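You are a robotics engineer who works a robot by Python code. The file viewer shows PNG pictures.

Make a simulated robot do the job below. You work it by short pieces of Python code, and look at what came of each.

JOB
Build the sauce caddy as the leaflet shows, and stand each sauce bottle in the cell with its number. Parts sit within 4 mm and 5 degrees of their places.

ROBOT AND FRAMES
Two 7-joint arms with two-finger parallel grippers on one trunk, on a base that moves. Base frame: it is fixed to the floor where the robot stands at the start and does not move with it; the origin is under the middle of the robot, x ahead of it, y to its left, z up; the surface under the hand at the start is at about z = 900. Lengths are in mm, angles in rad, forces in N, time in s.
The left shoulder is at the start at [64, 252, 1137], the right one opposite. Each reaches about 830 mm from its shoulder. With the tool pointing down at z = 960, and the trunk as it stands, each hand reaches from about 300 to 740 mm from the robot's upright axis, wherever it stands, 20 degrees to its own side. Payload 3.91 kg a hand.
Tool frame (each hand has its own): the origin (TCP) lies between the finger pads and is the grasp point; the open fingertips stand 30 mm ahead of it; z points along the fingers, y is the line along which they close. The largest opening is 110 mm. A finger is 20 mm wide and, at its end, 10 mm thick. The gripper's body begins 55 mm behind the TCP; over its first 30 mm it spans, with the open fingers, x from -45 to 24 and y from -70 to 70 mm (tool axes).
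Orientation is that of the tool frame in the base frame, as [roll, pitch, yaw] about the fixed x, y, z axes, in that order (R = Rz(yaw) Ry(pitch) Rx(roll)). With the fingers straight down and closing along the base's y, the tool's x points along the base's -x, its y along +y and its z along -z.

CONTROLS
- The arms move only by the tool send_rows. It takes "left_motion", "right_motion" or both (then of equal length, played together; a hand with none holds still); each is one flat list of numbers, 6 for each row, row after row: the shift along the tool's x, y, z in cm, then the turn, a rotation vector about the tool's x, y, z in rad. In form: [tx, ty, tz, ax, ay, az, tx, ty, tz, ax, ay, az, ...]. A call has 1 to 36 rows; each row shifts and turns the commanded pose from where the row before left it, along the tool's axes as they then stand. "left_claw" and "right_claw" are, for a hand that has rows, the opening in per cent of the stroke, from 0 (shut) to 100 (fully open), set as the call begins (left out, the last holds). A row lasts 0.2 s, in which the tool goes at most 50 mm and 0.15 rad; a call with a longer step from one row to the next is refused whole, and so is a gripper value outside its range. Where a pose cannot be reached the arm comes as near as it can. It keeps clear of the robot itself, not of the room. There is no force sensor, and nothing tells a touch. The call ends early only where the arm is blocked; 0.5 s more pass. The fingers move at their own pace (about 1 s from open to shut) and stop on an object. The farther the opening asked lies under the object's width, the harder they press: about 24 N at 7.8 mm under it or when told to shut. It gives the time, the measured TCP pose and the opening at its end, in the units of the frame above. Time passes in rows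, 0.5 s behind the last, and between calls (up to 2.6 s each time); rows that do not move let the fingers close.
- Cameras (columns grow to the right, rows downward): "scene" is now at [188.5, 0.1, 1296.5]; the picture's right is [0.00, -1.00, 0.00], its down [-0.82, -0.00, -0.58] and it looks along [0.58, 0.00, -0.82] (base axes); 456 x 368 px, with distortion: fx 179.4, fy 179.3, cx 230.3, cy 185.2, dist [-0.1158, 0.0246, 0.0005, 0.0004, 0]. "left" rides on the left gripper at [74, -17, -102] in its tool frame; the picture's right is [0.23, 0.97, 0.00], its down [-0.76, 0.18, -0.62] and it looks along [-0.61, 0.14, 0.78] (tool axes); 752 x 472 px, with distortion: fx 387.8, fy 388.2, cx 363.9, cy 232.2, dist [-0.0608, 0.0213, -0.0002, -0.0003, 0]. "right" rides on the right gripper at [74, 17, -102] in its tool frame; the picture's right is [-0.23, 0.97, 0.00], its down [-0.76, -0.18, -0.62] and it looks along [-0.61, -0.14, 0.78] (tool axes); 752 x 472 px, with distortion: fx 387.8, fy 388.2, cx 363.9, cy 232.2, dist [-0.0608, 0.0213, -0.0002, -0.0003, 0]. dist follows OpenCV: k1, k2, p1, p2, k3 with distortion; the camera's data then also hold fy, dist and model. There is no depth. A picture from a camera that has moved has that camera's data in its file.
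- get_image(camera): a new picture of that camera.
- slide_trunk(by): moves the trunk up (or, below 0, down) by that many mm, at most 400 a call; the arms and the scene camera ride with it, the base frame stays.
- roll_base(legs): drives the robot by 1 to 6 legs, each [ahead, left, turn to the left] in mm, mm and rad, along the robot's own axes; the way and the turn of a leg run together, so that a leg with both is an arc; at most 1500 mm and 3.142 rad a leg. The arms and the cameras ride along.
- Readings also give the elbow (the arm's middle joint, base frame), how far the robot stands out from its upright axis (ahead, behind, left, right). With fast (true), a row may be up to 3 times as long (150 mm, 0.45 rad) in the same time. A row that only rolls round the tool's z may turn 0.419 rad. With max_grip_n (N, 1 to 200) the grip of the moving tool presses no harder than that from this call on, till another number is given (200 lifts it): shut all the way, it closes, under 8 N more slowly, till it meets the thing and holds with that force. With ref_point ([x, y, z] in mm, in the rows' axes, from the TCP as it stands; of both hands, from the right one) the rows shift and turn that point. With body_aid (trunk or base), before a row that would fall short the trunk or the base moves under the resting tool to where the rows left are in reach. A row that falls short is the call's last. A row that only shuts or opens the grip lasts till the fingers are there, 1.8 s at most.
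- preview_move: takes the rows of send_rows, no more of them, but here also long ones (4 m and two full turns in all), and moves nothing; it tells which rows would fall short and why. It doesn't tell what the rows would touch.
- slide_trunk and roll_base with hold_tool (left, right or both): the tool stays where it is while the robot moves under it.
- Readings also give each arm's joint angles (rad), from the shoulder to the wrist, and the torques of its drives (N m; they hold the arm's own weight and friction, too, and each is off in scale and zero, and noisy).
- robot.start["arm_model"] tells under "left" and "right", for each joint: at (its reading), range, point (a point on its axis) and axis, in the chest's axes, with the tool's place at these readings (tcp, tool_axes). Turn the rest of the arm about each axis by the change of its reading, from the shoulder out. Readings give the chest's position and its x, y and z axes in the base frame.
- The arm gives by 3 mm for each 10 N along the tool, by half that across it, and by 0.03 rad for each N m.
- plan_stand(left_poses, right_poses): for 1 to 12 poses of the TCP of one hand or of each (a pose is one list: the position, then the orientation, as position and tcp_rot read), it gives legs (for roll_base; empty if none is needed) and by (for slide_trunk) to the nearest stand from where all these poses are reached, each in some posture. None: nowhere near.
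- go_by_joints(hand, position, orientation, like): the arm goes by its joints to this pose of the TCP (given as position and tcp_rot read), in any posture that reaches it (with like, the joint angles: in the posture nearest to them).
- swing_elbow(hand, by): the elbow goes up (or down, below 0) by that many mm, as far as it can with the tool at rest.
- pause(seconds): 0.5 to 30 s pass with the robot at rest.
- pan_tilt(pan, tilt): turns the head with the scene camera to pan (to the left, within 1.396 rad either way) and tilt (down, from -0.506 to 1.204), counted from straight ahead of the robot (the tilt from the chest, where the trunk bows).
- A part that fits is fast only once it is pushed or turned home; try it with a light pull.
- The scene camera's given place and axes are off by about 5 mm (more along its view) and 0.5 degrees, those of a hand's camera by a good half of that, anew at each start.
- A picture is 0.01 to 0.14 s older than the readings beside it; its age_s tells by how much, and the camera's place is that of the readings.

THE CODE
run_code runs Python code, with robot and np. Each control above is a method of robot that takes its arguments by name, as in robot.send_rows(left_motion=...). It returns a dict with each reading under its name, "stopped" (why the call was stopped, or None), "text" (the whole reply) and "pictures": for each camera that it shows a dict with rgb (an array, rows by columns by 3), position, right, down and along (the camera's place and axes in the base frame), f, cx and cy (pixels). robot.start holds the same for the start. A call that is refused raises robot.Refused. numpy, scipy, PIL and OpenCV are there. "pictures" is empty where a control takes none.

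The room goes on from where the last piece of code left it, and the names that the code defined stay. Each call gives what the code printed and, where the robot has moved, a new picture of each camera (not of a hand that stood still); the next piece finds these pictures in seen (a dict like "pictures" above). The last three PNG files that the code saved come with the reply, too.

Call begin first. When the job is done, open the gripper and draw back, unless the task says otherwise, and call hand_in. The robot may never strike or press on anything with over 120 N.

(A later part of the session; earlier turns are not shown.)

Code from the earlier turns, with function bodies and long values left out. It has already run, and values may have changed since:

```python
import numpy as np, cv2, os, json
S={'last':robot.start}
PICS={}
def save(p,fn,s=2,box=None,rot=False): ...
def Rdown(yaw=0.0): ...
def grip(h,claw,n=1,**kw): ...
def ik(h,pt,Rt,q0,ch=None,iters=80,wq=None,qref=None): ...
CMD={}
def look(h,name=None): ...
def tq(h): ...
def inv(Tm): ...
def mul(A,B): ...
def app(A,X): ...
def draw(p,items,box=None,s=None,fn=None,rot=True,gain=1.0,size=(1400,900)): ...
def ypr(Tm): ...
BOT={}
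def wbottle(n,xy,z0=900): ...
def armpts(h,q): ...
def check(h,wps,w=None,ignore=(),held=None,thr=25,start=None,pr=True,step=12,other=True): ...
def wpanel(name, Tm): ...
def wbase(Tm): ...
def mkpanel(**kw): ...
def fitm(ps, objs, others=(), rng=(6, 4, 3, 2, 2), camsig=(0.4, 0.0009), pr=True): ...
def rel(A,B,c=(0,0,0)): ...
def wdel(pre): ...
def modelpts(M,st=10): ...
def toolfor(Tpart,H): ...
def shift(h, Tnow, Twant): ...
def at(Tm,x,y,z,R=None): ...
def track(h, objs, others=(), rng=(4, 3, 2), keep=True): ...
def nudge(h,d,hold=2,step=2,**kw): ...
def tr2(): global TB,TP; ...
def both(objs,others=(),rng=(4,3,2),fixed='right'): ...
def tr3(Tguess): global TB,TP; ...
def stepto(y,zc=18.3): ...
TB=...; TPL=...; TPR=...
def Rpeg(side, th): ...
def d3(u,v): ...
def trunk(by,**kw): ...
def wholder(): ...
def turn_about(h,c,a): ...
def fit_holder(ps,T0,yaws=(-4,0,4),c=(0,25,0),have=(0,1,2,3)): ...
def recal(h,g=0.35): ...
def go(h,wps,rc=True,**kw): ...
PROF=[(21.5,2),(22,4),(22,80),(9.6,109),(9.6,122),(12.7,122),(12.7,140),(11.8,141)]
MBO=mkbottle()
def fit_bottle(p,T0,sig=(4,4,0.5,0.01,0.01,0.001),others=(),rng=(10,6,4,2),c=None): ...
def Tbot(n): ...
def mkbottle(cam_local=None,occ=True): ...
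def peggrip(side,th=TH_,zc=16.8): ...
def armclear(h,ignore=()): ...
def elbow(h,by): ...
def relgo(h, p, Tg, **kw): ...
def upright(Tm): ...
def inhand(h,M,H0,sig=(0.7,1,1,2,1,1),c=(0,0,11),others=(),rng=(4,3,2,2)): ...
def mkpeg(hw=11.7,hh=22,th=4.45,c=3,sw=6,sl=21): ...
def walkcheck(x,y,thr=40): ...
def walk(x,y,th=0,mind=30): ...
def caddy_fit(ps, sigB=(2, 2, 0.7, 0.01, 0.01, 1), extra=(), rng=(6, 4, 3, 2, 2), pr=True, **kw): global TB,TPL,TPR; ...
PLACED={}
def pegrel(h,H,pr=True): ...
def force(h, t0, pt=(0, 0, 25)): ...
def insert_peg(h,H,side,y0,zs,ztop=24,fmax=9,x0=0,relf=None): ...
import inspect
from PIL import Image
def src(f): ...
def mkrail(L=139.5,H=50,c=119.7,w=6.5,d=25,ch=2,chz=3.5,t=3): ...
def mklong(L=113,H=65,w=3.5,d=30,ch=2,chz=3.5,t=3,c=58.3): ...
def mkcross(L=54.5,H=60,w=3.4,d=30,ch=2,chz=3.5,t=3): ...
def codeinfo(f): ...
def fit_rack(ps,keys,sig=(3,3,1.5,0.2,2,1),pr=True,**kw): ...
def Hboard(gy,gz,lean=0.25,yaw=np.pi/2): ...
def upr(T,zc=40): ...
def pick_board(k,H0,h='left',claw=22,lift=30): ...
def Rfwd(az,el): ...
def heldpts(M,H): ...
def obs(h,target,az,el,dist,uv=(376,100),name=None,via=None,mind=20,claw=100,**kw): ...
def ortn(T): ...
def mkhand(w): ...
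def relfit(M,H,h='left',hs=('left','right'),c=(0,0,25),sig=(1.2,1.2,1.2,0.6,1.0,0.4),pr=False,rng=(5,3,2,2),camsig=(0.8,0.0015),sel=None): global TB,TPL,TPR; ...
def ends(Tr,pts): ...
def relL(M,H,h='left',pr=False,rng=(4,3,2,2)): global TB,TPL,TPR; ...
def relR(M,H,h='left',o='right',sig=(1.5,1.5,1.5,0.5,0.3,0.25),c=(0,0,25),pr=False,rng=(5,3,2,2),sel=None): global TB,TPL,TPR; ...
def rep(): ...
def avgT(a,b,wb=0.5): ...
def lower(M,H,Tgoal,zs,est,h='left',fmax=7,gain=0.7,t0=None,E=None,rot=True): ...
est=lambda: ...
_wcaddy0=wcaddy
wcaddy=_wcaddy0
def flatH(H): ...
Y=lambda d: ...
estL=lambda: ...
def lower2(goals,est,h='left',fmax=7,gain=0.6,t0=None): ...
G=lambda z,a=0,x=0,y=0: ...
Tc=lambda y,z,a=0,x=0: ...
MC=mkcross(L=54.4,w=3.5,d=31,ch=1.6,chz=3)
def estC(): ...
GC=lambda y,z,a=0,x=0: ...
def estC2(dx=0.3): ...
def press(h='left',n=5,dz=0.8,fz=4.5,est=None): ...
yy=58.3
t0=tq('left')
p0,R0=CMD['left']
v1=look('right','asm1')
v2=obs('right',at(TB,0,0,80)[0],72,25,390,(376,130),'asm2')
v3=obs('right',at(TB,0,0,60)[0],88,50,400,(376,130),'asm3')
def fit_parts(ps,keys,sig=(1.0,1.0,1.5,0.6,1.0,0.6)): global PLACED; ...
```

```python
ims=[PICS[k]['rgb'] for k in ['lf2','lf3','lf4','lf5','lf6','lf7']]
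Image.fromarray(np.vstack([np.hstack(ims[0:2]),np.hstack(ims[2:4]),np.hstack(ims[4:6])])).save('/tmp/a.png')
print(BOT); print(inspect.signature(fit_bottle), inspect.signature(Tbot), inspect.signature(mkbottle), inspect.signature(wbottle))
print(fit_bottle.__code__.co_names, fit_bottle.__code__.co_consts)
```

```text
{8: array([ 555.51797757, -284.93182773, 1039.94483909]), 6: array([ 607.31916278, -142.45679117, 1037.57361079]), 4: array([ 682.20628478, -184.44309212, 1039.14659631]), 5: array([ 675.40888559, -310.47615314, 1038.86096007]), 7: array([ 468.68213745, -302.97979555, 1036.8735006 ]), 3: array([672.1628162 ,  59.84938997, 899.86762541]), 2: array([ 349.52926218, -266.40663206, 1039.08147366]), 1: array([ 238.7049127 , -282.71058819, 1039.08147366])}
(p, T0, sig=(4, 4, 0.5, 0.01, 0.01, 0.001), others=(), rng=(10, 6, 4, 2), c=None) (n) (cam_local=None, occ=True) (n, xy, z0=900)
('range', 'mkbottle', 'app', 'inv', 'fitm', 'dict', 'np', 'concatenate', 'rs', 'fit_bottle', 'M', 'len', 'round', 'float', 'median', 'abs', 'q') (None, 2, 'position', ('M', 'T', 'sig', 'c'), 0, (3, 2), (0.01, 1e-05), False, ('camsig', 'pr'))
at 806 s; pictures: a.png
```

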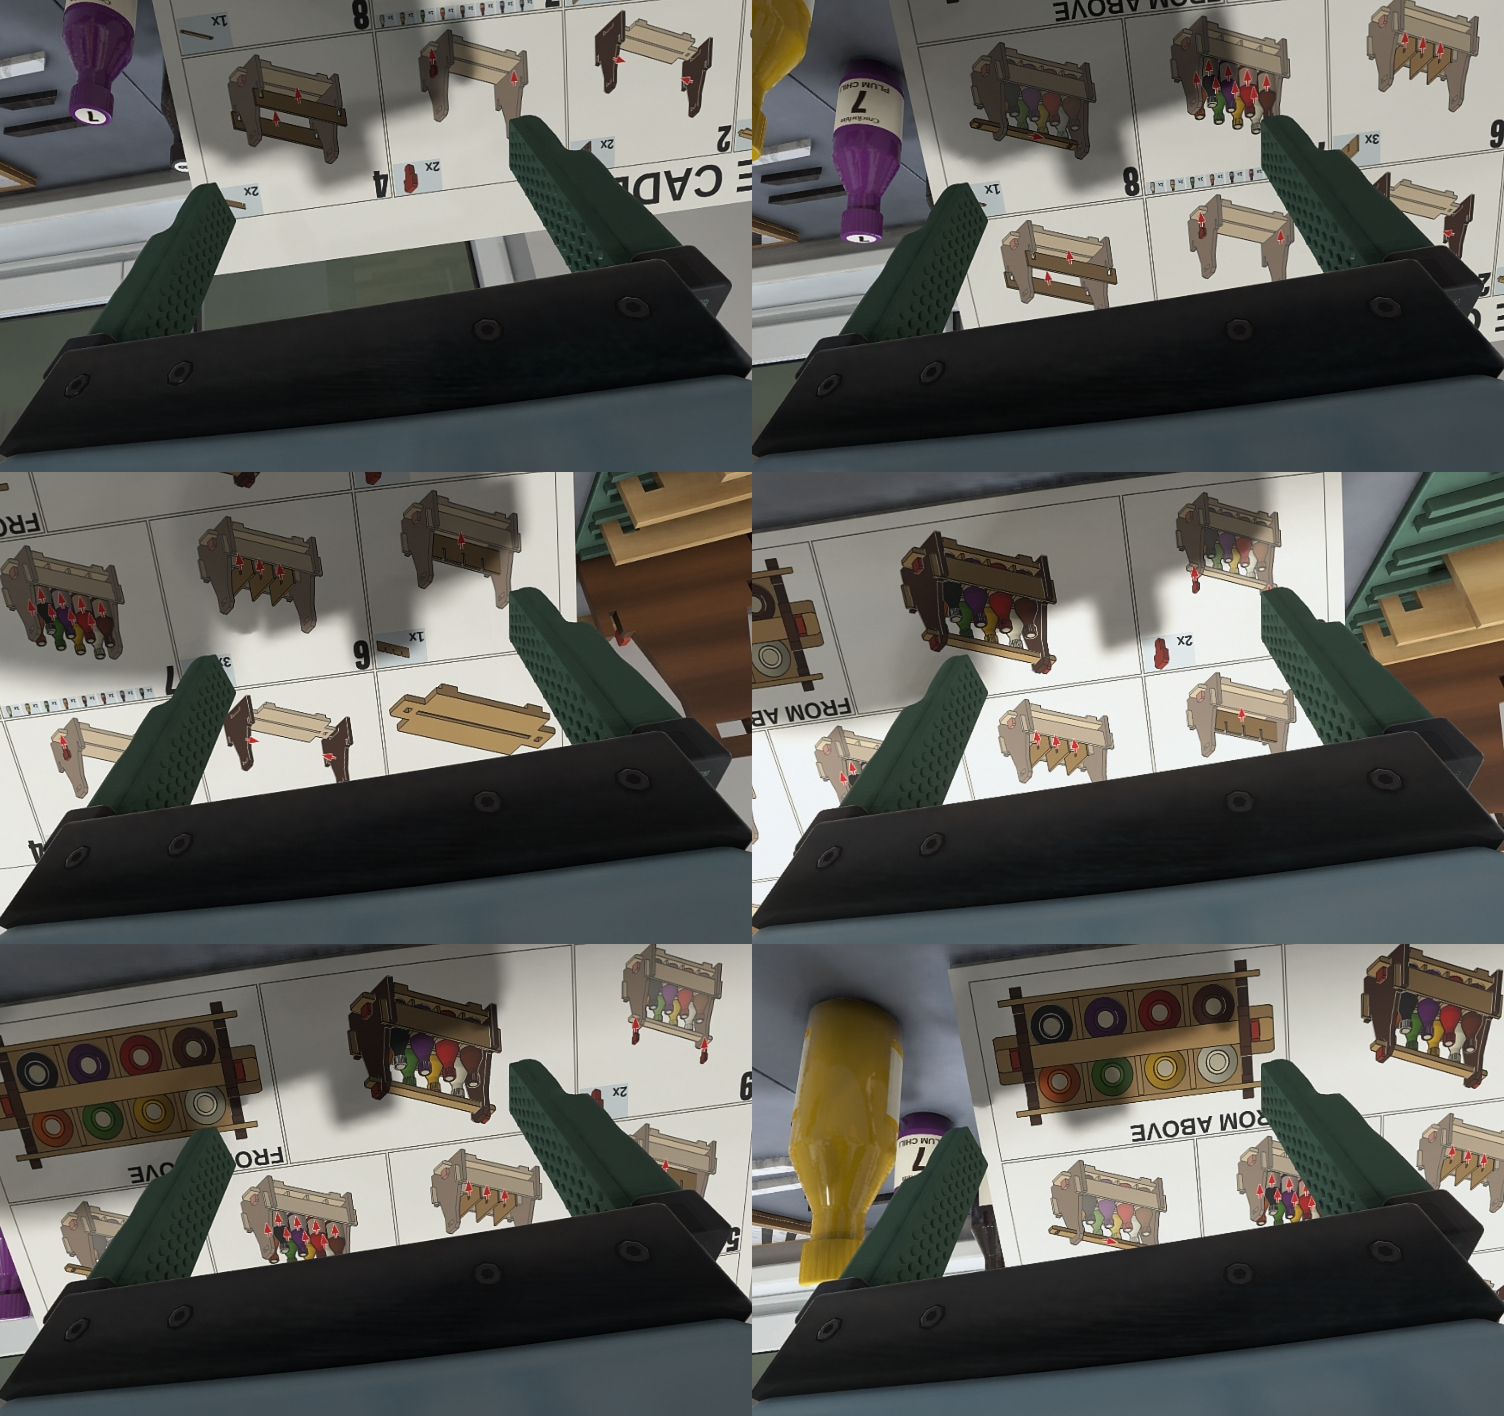

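```python
print(len(MBO.E),len(MBO.F)); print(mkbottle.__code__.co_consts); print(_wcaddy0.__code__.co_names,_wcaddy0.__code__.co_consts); print(Tbot(6))
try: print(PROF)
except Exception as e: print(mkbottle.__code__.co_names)
CELL={1:(29.2,87.5),2:(29.2,29.2),3:(29.2,-29.2),4:(29.2,-87.5),5:(-29.2,87.5),6:(-29.2,29.2),7:(-29.2,-29.2),8:(-29.2,-87.5)}
qr=np.array(S['last']['right_joint angles']); print(qr)
RB=Rdown(np.pi/2)
q1=np.array([1.7,0.6,-1.4,1.5,1.6,-1.6,-0.5])
for n in [6,4,8,7,5,2,3,1]:
    b=BOT[n]
    for P in [(b[0],b[1],1052),(b[0],b[1],1205),at(TB,*CELL[n],176)[0],at(TB,*CELL[n],265)[0]]:
        r=ik('right',np.array(P,float),RB,q1); print(n,np.round(P),np.round(r[0],2),np.round(r[1],3))
```

```text
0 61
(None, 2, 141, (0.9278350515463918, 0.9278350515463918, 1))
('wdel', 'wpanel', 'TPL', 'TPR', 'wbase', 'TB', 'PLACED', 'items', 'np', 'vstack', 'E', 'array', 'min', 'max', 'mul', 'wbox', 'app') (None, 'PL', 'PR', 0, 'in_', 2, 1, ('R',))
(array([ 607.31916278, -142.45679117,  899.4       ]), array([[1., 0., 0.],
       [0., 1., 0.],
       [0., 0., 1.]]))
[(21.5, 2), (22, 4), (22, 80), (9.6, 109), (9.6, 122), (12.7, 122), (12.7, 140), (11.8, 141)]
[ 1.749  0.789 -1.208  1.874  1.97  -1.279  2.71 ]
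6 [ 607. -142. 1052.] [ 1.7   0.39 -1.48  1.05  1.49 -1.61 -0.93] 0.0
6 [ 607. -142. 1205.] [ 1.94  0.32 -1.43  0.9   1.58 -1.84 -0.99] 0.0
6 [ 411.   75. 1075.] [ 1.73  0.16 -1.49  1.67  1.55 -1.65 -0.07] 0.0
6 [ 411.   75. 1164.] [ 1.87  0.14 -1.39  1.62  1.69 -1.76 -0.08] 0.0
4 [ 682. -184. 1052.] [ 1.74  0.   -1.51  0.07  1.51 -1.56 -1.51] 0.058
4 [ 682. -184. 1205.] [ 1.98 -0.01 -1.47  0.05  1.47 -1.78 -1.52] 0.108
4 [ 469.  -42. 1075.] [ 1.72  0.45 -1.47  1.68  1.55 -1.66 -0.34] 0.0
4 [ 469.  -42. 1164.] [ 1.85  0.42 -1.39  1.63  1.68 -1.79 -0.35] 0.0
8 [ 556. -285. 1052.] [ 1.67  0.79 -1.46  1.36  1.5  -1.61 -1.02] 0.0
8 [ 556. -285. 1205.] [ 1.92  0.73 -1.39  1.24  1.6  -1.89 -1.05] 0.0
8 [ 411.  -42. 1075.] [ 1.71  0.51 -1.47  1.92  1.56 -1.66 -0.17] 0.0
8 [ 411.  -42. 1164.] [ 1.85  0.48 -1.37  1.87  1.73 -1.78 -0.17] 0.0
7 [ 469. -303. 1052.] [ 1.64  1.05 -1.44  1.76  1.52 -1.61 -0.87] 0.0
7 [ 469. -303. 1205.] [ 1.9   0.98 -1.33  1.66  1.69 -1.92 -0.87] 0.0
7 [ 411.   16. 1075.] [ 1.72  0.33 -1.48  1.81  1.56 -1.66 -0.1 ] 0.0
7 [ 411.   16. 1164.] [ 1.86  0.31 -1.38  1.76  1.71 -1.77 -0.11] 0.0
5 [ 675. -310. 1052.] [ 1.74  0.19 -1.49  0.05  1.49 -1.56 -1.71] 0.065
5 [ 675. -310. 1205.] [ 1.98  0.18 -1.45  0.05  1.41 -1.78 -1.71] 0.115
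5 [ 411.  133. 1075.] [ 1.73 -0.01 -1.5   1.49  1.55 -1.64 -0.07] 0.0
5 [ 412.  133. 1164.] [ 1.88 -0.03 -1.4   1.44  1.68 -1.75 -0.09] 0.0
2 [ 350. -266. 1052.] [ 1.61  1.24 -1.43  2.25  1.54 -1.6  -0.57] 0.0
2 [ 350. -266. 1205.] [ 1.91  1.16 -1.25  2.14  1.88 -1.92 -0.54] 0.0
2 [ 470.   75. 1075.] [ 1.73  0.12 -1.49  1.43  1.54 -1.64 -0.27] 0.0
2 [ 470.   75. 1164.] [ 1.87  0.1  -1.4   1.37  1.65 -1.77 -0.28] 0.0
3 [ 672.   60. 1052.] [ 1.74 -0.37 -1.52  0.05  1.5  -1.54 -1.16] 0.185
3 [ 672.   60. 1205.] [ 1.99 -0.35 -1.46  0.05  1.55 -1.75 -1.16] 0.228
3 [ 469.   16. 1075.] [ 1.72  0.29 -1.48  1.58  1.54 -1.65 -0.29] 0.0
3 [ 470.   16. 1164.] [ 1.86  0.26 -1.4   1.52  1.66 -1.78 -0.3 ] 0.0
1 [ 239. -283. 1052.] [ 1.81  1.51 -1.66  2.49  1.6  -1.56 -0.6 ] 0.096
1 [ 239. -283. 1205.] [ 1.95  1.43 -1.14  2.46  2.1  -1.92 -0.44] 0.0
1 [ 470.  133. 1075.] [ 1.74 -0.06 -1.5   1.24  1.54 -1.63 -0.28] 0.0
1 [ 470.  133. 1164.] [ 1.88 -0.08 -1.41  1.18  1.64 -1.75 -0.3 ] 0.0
at 806 s; pictures: none, as the robot has not moved
```

```python
ZT=899.4
def hover_bottle(n,via=(),h='right',R=None,mind=12,claw=42):
    R=RB if R is None else R
    T=Tbot(n); P=T[0]+[0,0,152+50]
    go(h,list(via)+[(P,R)],claw=claw,mind=mind,hold=1)
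    p=look(h,'bot%d'%n); T2=fit_bottle(p,T)
    print('bottle',n,'moved by',np.round(T2[0]-T[0],1),'q',fit_bottle.q)
    BOT[n]=T2[0].copy(); wbottle(n,T2[0][:2])
    draw(p,[(fit_bottle.M,T2)],box=(230,0,530,300),s=3,fn='/tmp/a.png',rot=False)
    return T2
c=np.array([500,-130,1200.])
T6=hover_bottle(6,via=[(c,Rdown(-np.pi/2)),(c,Rdown(0)),(c,RB),((607,-142,1180),RB)])
print(S['last']['right_joint angles'],T6)
```

```text
right at [ 606.3 -141.8 1102. ] err [-1.   0.7  0.6] aerr(deg) [ 0.1  0.1 -0.1] w 46.3 elb [345.0, -301.8, 1264.9]
bottle 6 moved by [-1.1 -0.7  0.5] q (62, 0.44)
[1.803, 0.386, -1.517, 1.037, 1.576, -1.656, -0.922] (array([ 606.19395292, -143.12746987,  899.85855636]), array([[ 1.        , -0.        , -0.00000458],
       [ 0.        ,  1.        ,  0.00000115],
       [ 0.00000458, -0.00000115,  1.        ]]))
at 817 s; pictures: scene, right, a.png
```

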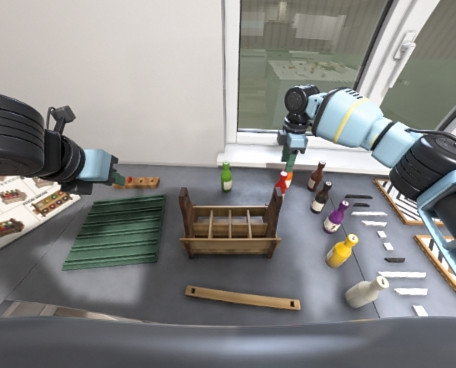

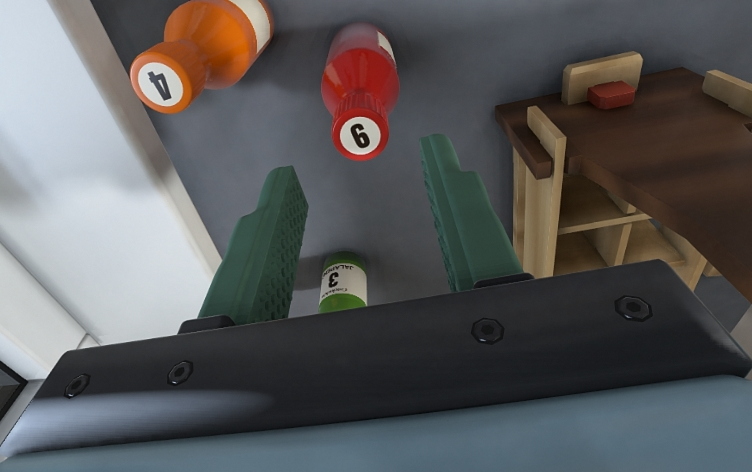

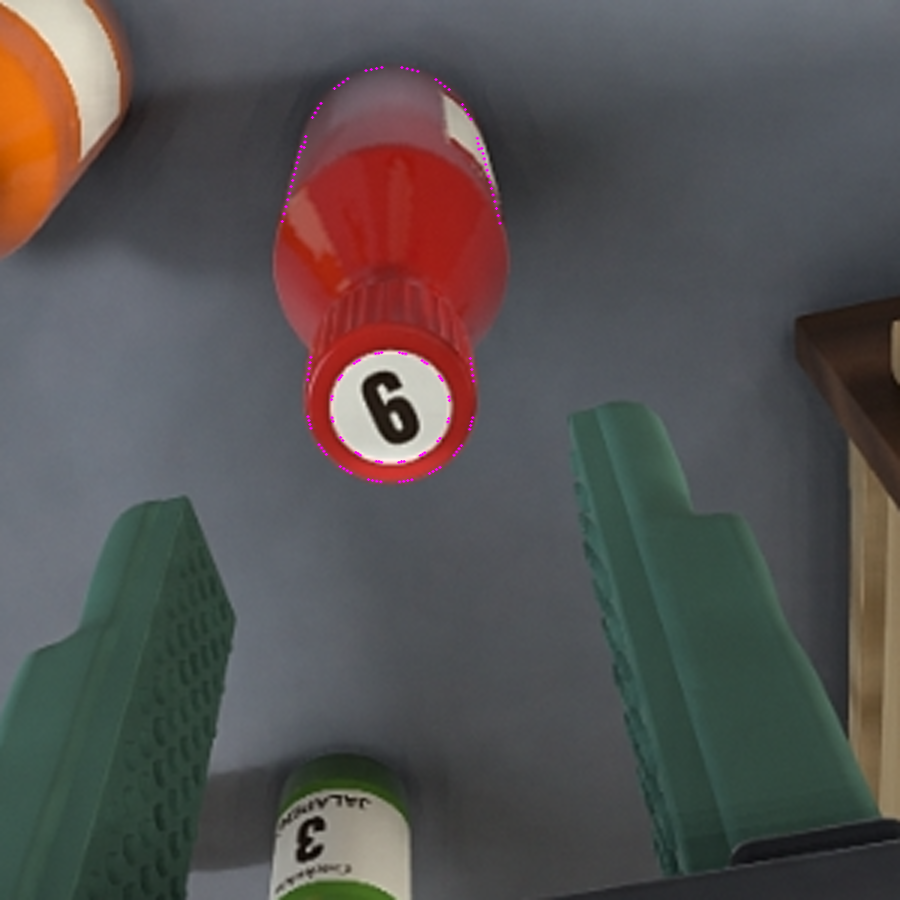

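```python
def grab_bottle(n,T,h='right',R=None,zg=152):
    R=RB if R is None else R
    P=np.array([T[0][0],T[0][1],ZT+0.3+zg])
    go(h,[(P,R)],mind=3,ignore=['bot%d'%n],step=15,hold=1,quiet=True)
    for i in range(3):
        p=look(h); T2=fit_bottle(p,T,rng=(5,3,2))
        e=(T2[0]+[0,0,zg])-p['tool'][0]; print('centring error',np.round(e,2),fit_bottle.q)
        if np.abs(e[:2]).max()<0.7 and abs(e[2])<1.5: break
        if np.abs(e).max()>5: raise RuntimeError('bad fit')
        nudge(h,e*[0.8,0.8,0.6],hold=1); T=T2
    t0=tq(h)
    grip(h,0,2)
    H=ortn(mul(inv(p['tool']),T2))
    nudge(h,[0,0,12],step=4,hold=1); print('F',np.round(force(h,t0),1))
    wdel('bot%d'%n)
    p=look(h); Tw=mul(p['tool'],H)
    T3=fit_bottle(p,Tw,sig=(1,1,0.5,1.5,1.5,0.001),rng=(5,3,2),c=(0,0,131))
    H2=ortn(mul(inv(p['tool']),T3)); print('in hand',np.round(H2[0],2),'axis',np.round(np.degrees(H2[1][:2,2]),2),fit_bottle.q)
    draw(p,[(fit_bottle.M,T3)],box=(280,20,460,240),s=4,fn='/tmp/a.png',rot=False)
    return H2
HBo=grab_bottle(6,T6)
```

```text
centring error [1.47 0.39 1.02] (76, 0.33)
centring error [-0.5  -0.18  0.5 ] (71, 0.28)
right w 24.9
F [ 0.2 -0.1 -1.5]
in hand [  0.32  -0.06 151.79] axis [-0.1   0.14] (69, 0.37)
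at 820 s; pictures: scene, right, a.png
```

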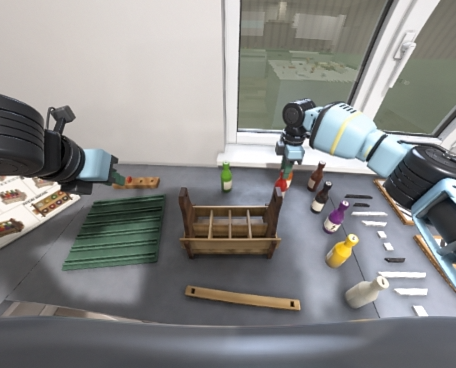

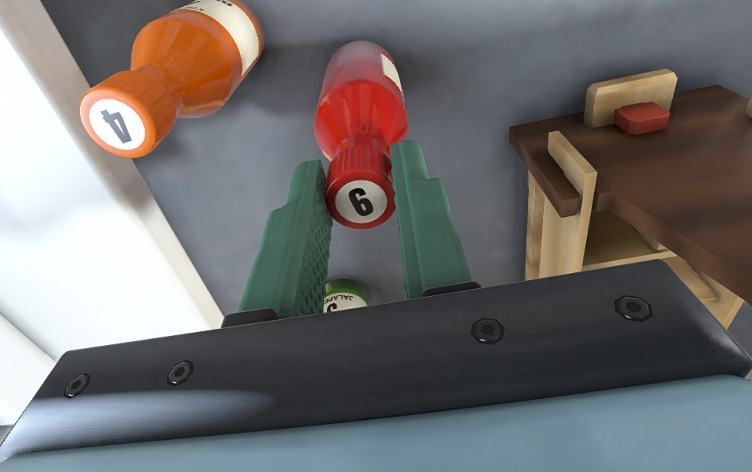

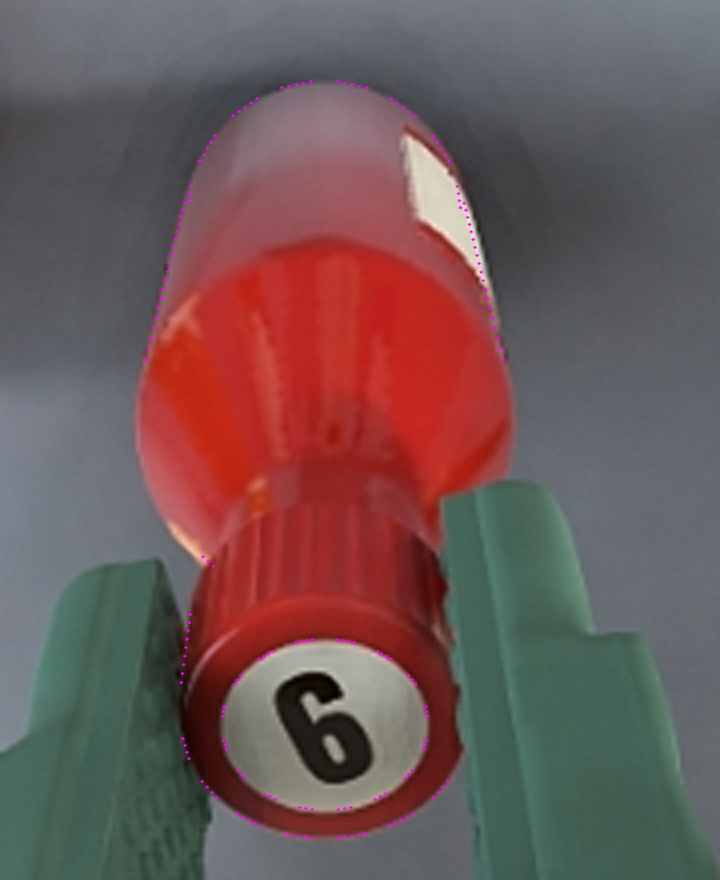

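```python
BP=np.array([[r*np.cos(a),r*np.sin(a),z] for r,z in [(22,0),(22,20),(22,40),(22,60),(22,80),(16,95),(10,110),(12.7,125),(12.7,141),(10,0)] for a in np.linspace(0,2*np.pi,20,endpoint=False)])
INB={}
def tb(x,y,z,H): return toolfor(at(TB,x,y,z),H)
def relB(H,h='right'):
    global TB,TPL,TPR
    p=look(h); Tw=ortn(mul(p['tool'],H))
    oth=[(MBO,Tw)]+[(MBO,mul(TB,T)) for T in INB.values()]
    caddy_fit([p],others=oth,rng=(4,3,2,2),pr=False,camsig=(0.02,0.0002))
    TB=ortn(TB);TPL=ortn(TPL);TPR=ortn(TPR)
    relB.p=fitm.ps[0]; relB.T=Tw; relB.n=sum(len(r) for r in fitm.rs); relB.res=np.median(np.abs(np.concatenate(fitm.rs))); relB.oth=oth
    return mul(inv(TB),Tw)
HBo=(HBo[0],HBo[1]); hp=app(HBo,BP)
p0,R0=CMD['right']
go('right',[(p0+[0,0,105],R0),tb(125,-90,115,HBo),tb(95,0,115,HBo),tb(-29.2,29.2,115,HBo),tb(-29.2,29.2,104,HBo)],held=hp,mind=7,step=15,hold=1)
a=relB(HBo); print(ypr(a),relB.n,relB.res)
T3=fit_bottle(relB.p,relB.T,sig=(1,1,0.5,1.5,1.5,0.001),rng=(4,3,2),c=(0,0,131)); print('slip',rel(T3,relB.T),fit_bottle.q)
draw(relB.p,[(caddy_fit.M,TB),(fit_bottle.M,T3),(MBO,T3)],box=(150,0,600,300),s=3,fn='/tmp/a.png',rot=False)
```

```text
near right ('held', 'in_railN') (10.3, [412.0, 75.0, 1155.0])
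  near right ('held', 'in_long') (20.4, [412.0, 75.0, 1155.0])
  near right ('held', 'in_cross0') (20.4, [412.0, 75.0, 1155.0])
  near right ('held', 'in_crossL') (20.4, [412.0, 75.0, 1155.0])
  near right ('held', 'in_railF') (20.5, [524.0, 48.0, 1165.0])
  near right ('held', 'table') (24.0, [607.0, -143.0, 1076.0])
right at [ 411.9   73.4 1156.3] err [ 0.3 -1.3  1.8] aerr(deg) [ 0.  -0.   0.3] w 24.9 elb [356.9, -225.6, 1295.8]
p [-28.21  28.15 103.42] rpy(deg) [ 0.07 -0.04  0.1 ] 395 0.23677316822136976
slip pt [ 0.34  0.07 -0.19] rot(deg) [ 0.01 -0.15  0.  ] (70, 0.42)
at 827 s; pictures: scene, right, a.png
```

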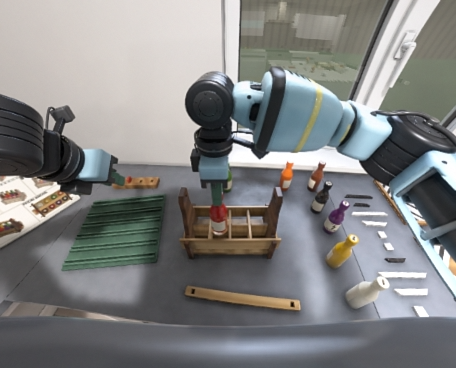

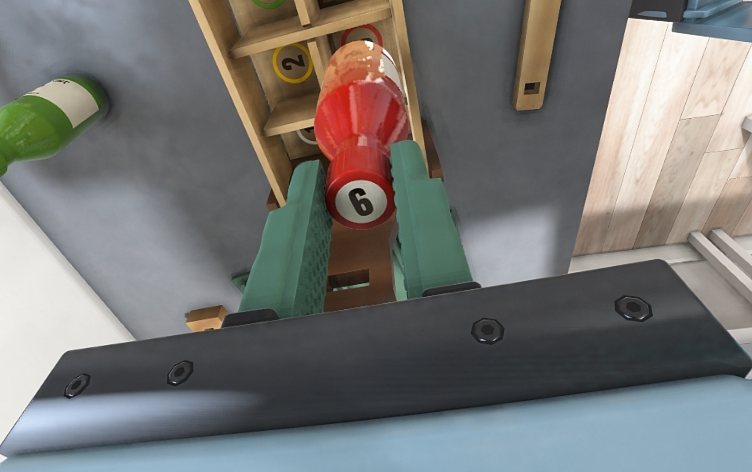

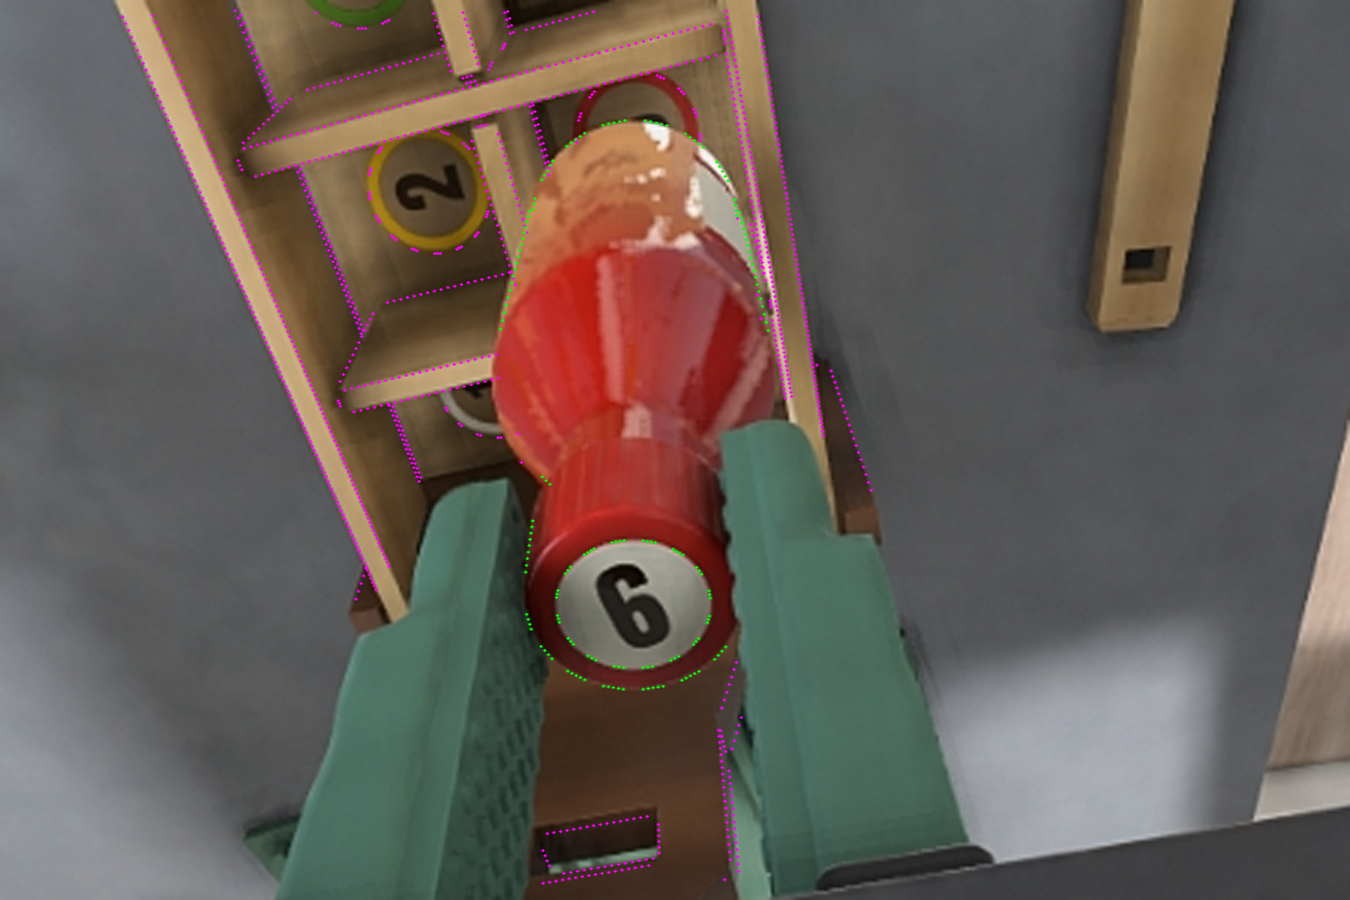

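```python
def set_bottle(n,H,h='right',yaw=0):
    x,y=CELL[n]; g=lambda z:(np.array([x,y,z],float),Y(yaw))
    check(h,[toolfor(mul(TB,g(23)),H)],thr=15)
    t0=tq(h); e=lambda:relB(H,h)
    Tn=lower2([g(98),g(80),g(55),g(34),g(28),g(26)],e,h=h,t0=t0,gain=0.6,fmax=5)
    if Tn[0][2]>29: raise RuntimeError('stopped high')
    for i in range(2):
        if np.abs(Tn[0][:2]-[x,y]).max()>0.9: Tn=lower2([g(26)],e,h=h,t0=t0)
    t1=tq(h)
    for i in range(7):
        nudge(h,[0,0,-0.8],hold=1); F=force(h,t1); Tn=e(); print('  down',np.round(Tn[0],1),np.round(F,1))
        if (F[2]>1.8 and Tn[0][2]<25.6) or F[2]>4 or Tn[0][2]<23.3: break
    grip(h,33,2)
    INB[n]=g(24); wbottle(n,app(TB,np.array([[x,y,0.]]))[0][:2],z0=TB[0][2]+24)
    p0,R0=CMD[h]
    go(h,[(p0+[0,0,45],R0)],mind=1,ignore=['bot%d'%n],step=15,hold=1,quiet=True)
    p=look(h); oth=[(MBO,mul(TB,T)) for T in INB.values()]
    caddy_fit([p],others=oth,rng=(4,3,2,2),pr=False,camsig=(0.02,0.0002))
    T3=fit_bottle(p,mul(TB,INB[n]),sig=(3,3,0.5,0.3,0.3,0.001),others=[(caddy_fit.M,TB)]+[(MBO,mul(TB,T)) for k,T in INB.items() if k!=n],rng=(6,4,2),c=(0,0,100))
    print('RESULT bottle',n,'off centre',np.round(mul(inv(TB),T3)[0]-[x,y,24],1),fit_bottle.q)
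    draw(p,[(caddy_fit.M,TB),(fit_bottle.M,T3)]+oth,box=(180,0,580,300),s=3,fn='/tmp/a.png',rot=False)
set_bottle(6,HBo)
```

```text
p [-29.36  29.28  97.23] rpy(deg) [-0.04 -0.07  0.12] F [ 0.1 -0.5 -1.8] TB [439.4  46.  899.5]
p [-29.63  29.22  79.2 ] rpy(deg) [-0.03 -0.06  0.07] F [ 0.6 -0.1 -1.7] TB [439.5  46.1 900.1]
p [-27.43  28.9   54.81] rpy(deg) [ 0.01 -0.   -0.45] F [ 0.8 -0.3 -2.1] TB [439.4  45.9 900.2]
p [-29.84  29.08  33.98] rpy(deg) [ 0.02 -0.11  0.02] F [ 0.6 -0.4 -1.9] TB [439.3  46.1 900.6]
p [-28.17  28.86  27.85] rpy(deg) [ 0.01 -0.06  0.04] F [ 0.8 -0.3 -1.9] TB [439.8  46.  900.3]
p [-30.58  28.84  26.3 ] rpy(deg) [0.07 0.49 0.02] F [ 1.  -0.  -1.9] TB [438.8  46.7 900.3]
p [-29.53  29.89  26.46] rpy(deg) [ 0.03 -0.07  0.02] F [ 0.3 -0.6  0.1] TB [439.4  45.6 900. ]
  down [-29.5  29.9  25.5] [ 0.2  0.2 -1.2]
  down [-29.3  29.8  24.8] [ 0.5  0.6 -1.9]
  down [-29.3  29.9  24.3] [ 0.3  0.6 -1.1]
  down [-29.2  29.9  24.3] [-0.   0.2  2.1]
right w 35.8
RESULT bottle 6 off centre [-0.5  0.3  0.8] (57, 0.31)
at 838 s; pictures: scene, right, a.png
```

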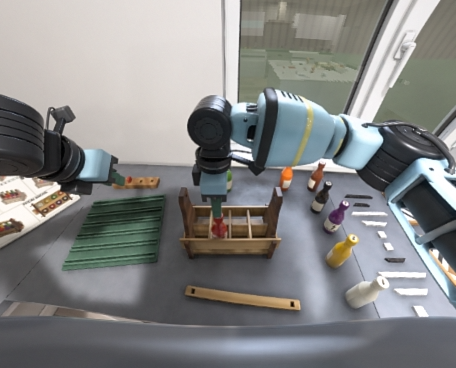

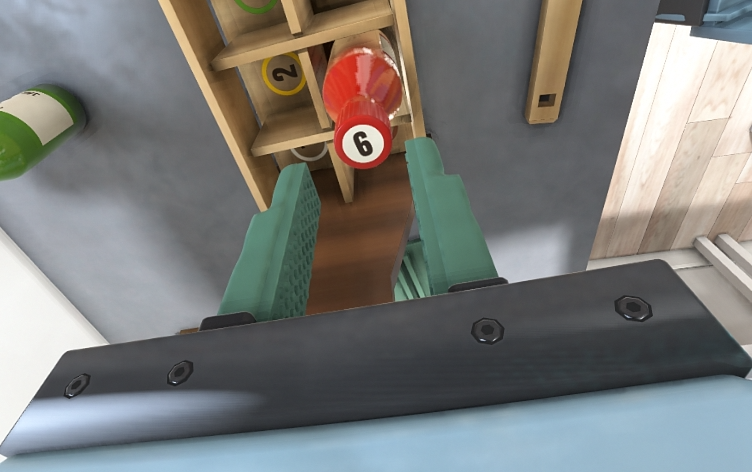

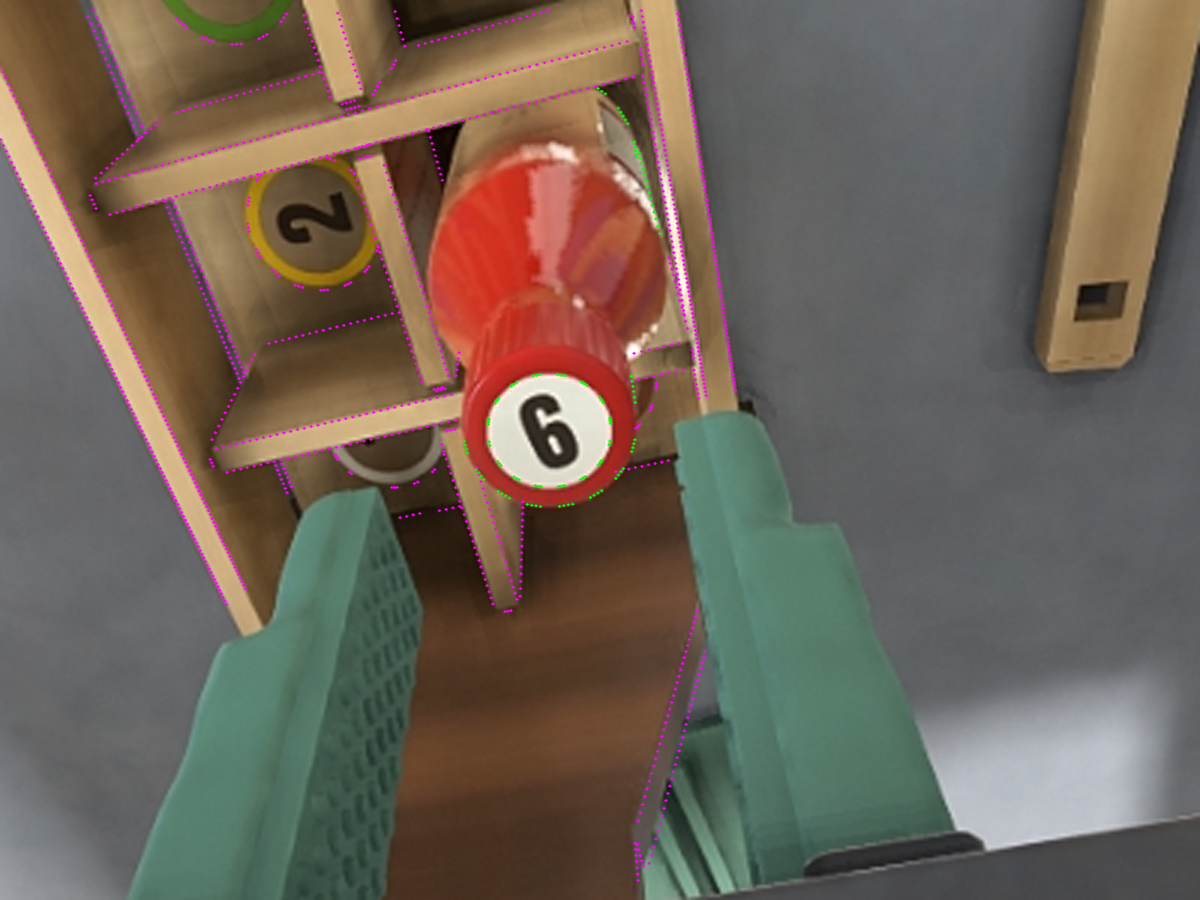

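```python
def up(h='right',z=1180):
    p0,R0=CMD[h]; return (np.array([p0[0],p0[1],z]),R0)
def fetch(n,h='right',R=None):
    R=RB if R is None else R
    b=BOT[n]
    T=hover_bottle(n,via=[up(h),(np.array([b[0],b[1],1180.]),R)],h=h,R=R,mind=8)
    im=Image.open('/tmp/a.png'); im.save('/tmp/b.png')
    return grab_bottle(n,T,h=h,R=R)
HBo=fetch(8)
```

```text
right at [ 556.7 -284.3 1101.9] err [1.2 0.6 0.5] aerr(deg) [ 0.2  0.2 -0.2] w 45.7 elb [282.9, -416.4, 1256.5]
bottle 8 moved by [0.5 0.3 0.2] q (60, 0.51)
centring error [ 0.89 -0.55 -0.72] (73, 0.25)
centring error [-0.25 -0.68  0.89] (74, 0.29)
right w 24.6
F [-0.1 -0.5 -0.3]
in hand [  0.59  -1.01 151.42] axis [-0.06  0.52] (64, 0.29)
at 847 s; pictures: scene, right, b.png, a.png
```

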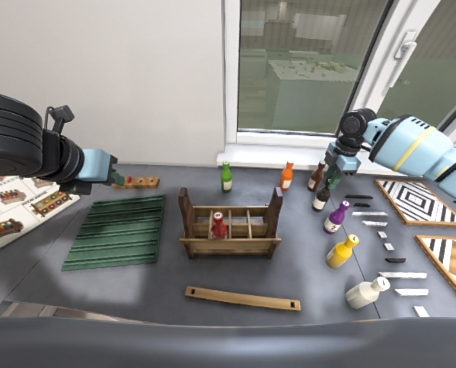

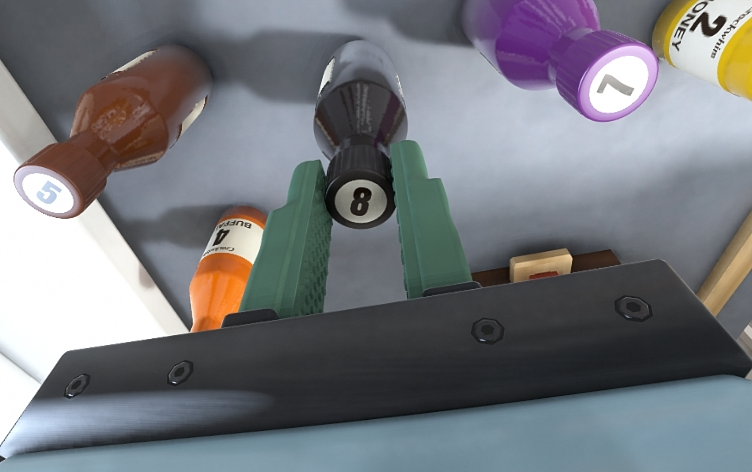

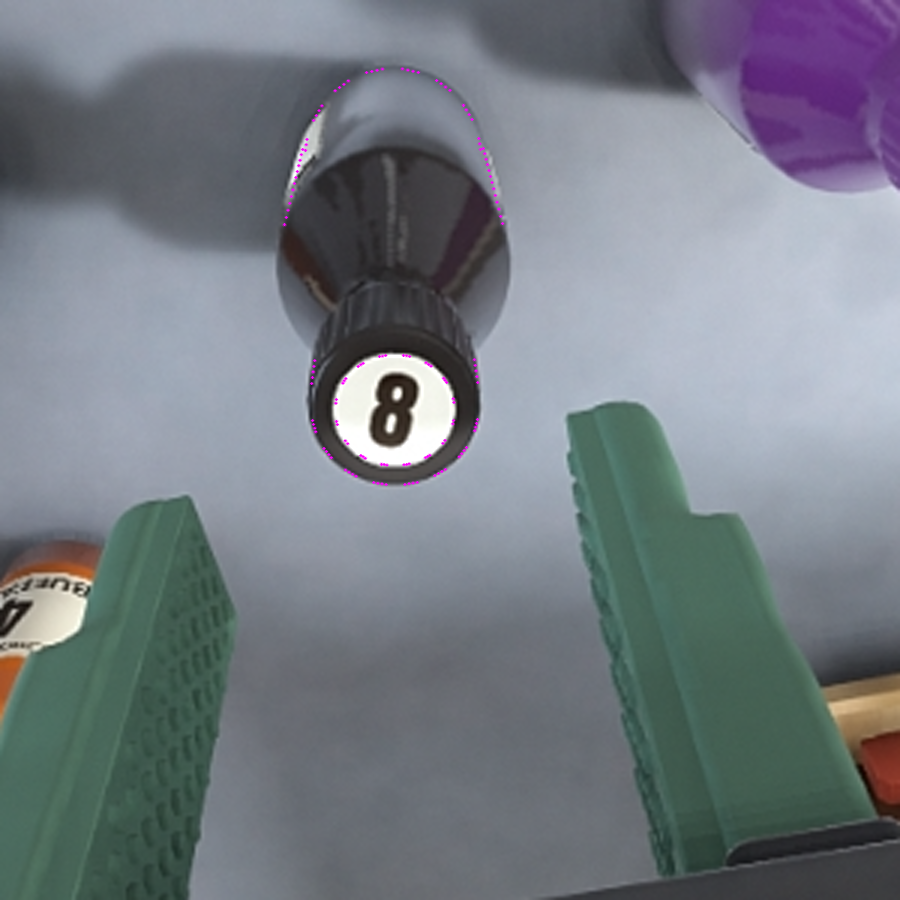

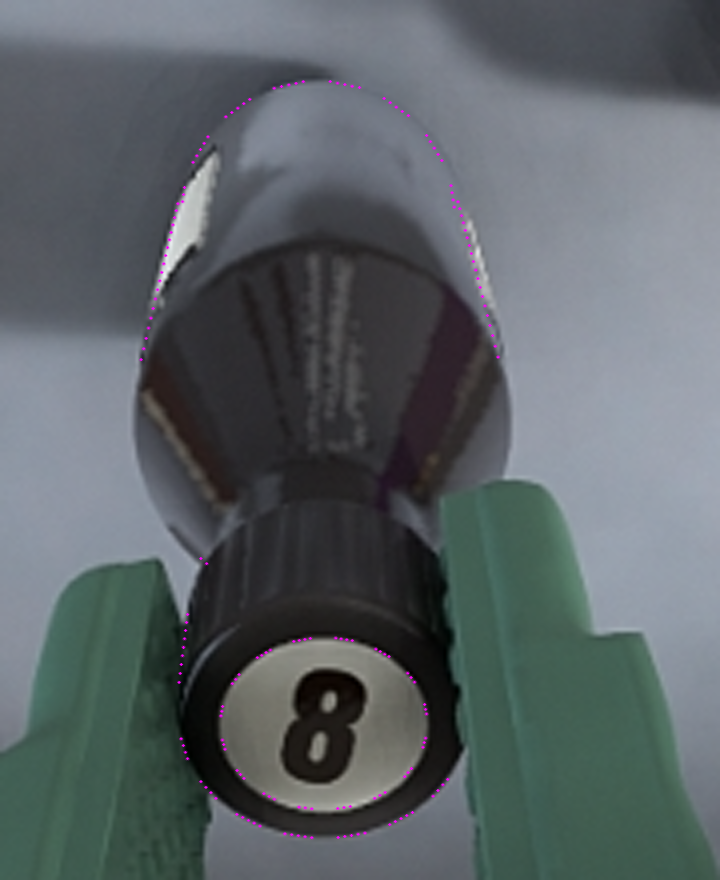

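```python
def straight(H):
    t,R=H; z=R[:,2].copy(); z[1]=0; z/=np.linalg.norm(z)
    x=np.array([0,np.sign(R[1,0]),0.]); y=np.cross(z,x)
    return (np.array([t[0],0,t[2]]),np.c_[x,y,z])
def deliver(n,H,via,h='right',mind=3.0,z=115):
    hp=app(H,BP); p0,R0=CMD[h]; x,y=CELL[n]
    zt=toolfor(at(TB,0,0,z),H)[0][2]
    wps=[(np.array([p0[0],p0[1],zt]),R0)]+[tb(v[0],v[1],v[2] if len(v)>2 else z,H) for v in via]
    go(h,wps,held=hp,mind=6,step=15,hold=1,quiet=True)
    a=relB(H,h); print('before the cell',ypr(a),relB.n,round(relB.res,2))
    T3=fit_bottle(relB.p,relB.T,sig=(1,1,0.5,1.5,1.5,0.001),rng=(4,3,2),c=(0,0,131)); print('slip',rel(T3,relB.T),fit_bottle.q)
    if np.abs(T3[0]-relB.T[0]).max()>2.5: raise RuntimeError('slipped?')
    d=np.array([x,y,106])-a[0]; d[:2]*=[1,0.9] 
    pc,Rc=CMD[h]
    go(h,[(pc+TB[1]@d,Rc)],held=hp,mind=1.5,step=5,hold=1,quiet=True)
    set_bottle(n,H,h)
HBo=straight(HBo)
deliver(8,HBo,[(120,-160),(95,-60),(-29.2,-60),(-29.2,-76)])
```

```text
near right ('held', 'PR_1') (15.3, [410.0, -29.0, 1167.0])
  near right ('held', 'PR_2') (15.3, [410.0, -29.0, 1167.0])
  near right ('held', 'PR_3') (15.3, [410.0, -29.0, 1167.0])
  near right ('held', 'PR_4') (15.7, [410.0, -29.0, 1167.0])
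  near right ('held', 'in_railF') (20.5, [478.0, -13.0, 1167.0])
  near right ('held', 'in_railN') (20.9, [410.0, -13.0, 1167.0])
before the cell p [-31.68 -73.11 113.77] rpy(deg) [ 0.1   0.07 -0.17] 299 0.29
slip pt [-0.42  0.3  -0.05] rot(deg) [ 0.11  0.28 -0.  ] (70, 0.43)
  near right ('held', 'PR_1') (3.8, [412.0, -42.0, 1159.0])
  near right ('held', 'PR_2') (3.9, [412.0, -42.0, 1159.0])
  near right ('held', 'PR_3') (3.9, [412.0, -42.0, 1159.0])
  near right ('held', 'PR_4') (4.3, [412.0, -42.0, 1159.0])
  near right ('held', 'PR_0') (11.4, [412.0, -42.0, 1159.0])
  near right ('held', 'in_railN') (13.7, [412.0, -42.0, 1159.0])
  near right ('body', 'PR_4') (5.8, [410.0, -42.0, 1075.0])
  near right ('finger', 'PR_4') (13.4, [410.0, -42.0, 1075.0])
p [-29.44 -88.25  99.39] rpy(deg) [-0.37  0.1   0.37] F [-0.4 -0.4  0.2] TB [439.2  45.5 899.9]
p [-29.67 -87.92  79.42] rpy(deg) [ 0.11  0.05 -0.17] F [-0.2 -0.5  0.2] TB [439.2  45.3 898.8]
p [-29.63 -88.23  56.43] rpy(deg) [ 0.12 -0.03 -0.18] F [-0.4 -0.2  0.6] TB [439.1  45.2 898.5]
p [-28.57 -86.86  34.77] rpy(deg) [-0.04 -0.18  0.05] F [ 0.5 -0.3 -1.6] TB [439.2  45.5 898.3]
p [-28.79 -87.99  28.16] rpy(deg) [-0.09 -0.15  0.06] F [ 0.4 -0.9 -1.3] TB [438.6  45.  898.2]
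p [-28.61 -87.93  26.08] rpy(deg) [-0.02 -0.21  0.1 ] F [-0.  -0.6  0.2] TB [438.9  45.1 898.2]
  down [-28.6 -88.   25.7] [-0.2 -0.1 -0.3]
  down [-29.2 -87.3  25.7] [1.  0.3 0.8]
  down [-29.2 -87.3  25.7] [0.1 0.2 3.3]
  down [-29.2 -87.3  25.6] [ 0.7 -0.3  5.2]
right w 35.6
  near right ('finger', 'PR_4') (15.1, [411.0, -42.0, 1084.0])
  near right ('body', 'PR_4') (15.3, [411.0, -42.0, 1084.0])
  near right ('finger', 'PR_3') (16.3, [411.0, -42.0, 1084.0])
  near right ('finger', 'PR_2') (18.8, [411.0, -42.0, 1084.0])
RESULT bottle 8 off centre [-0.3  0.8  0.4] (47, 0.2)
at 867 s; pictures: scene, right, a.png
```

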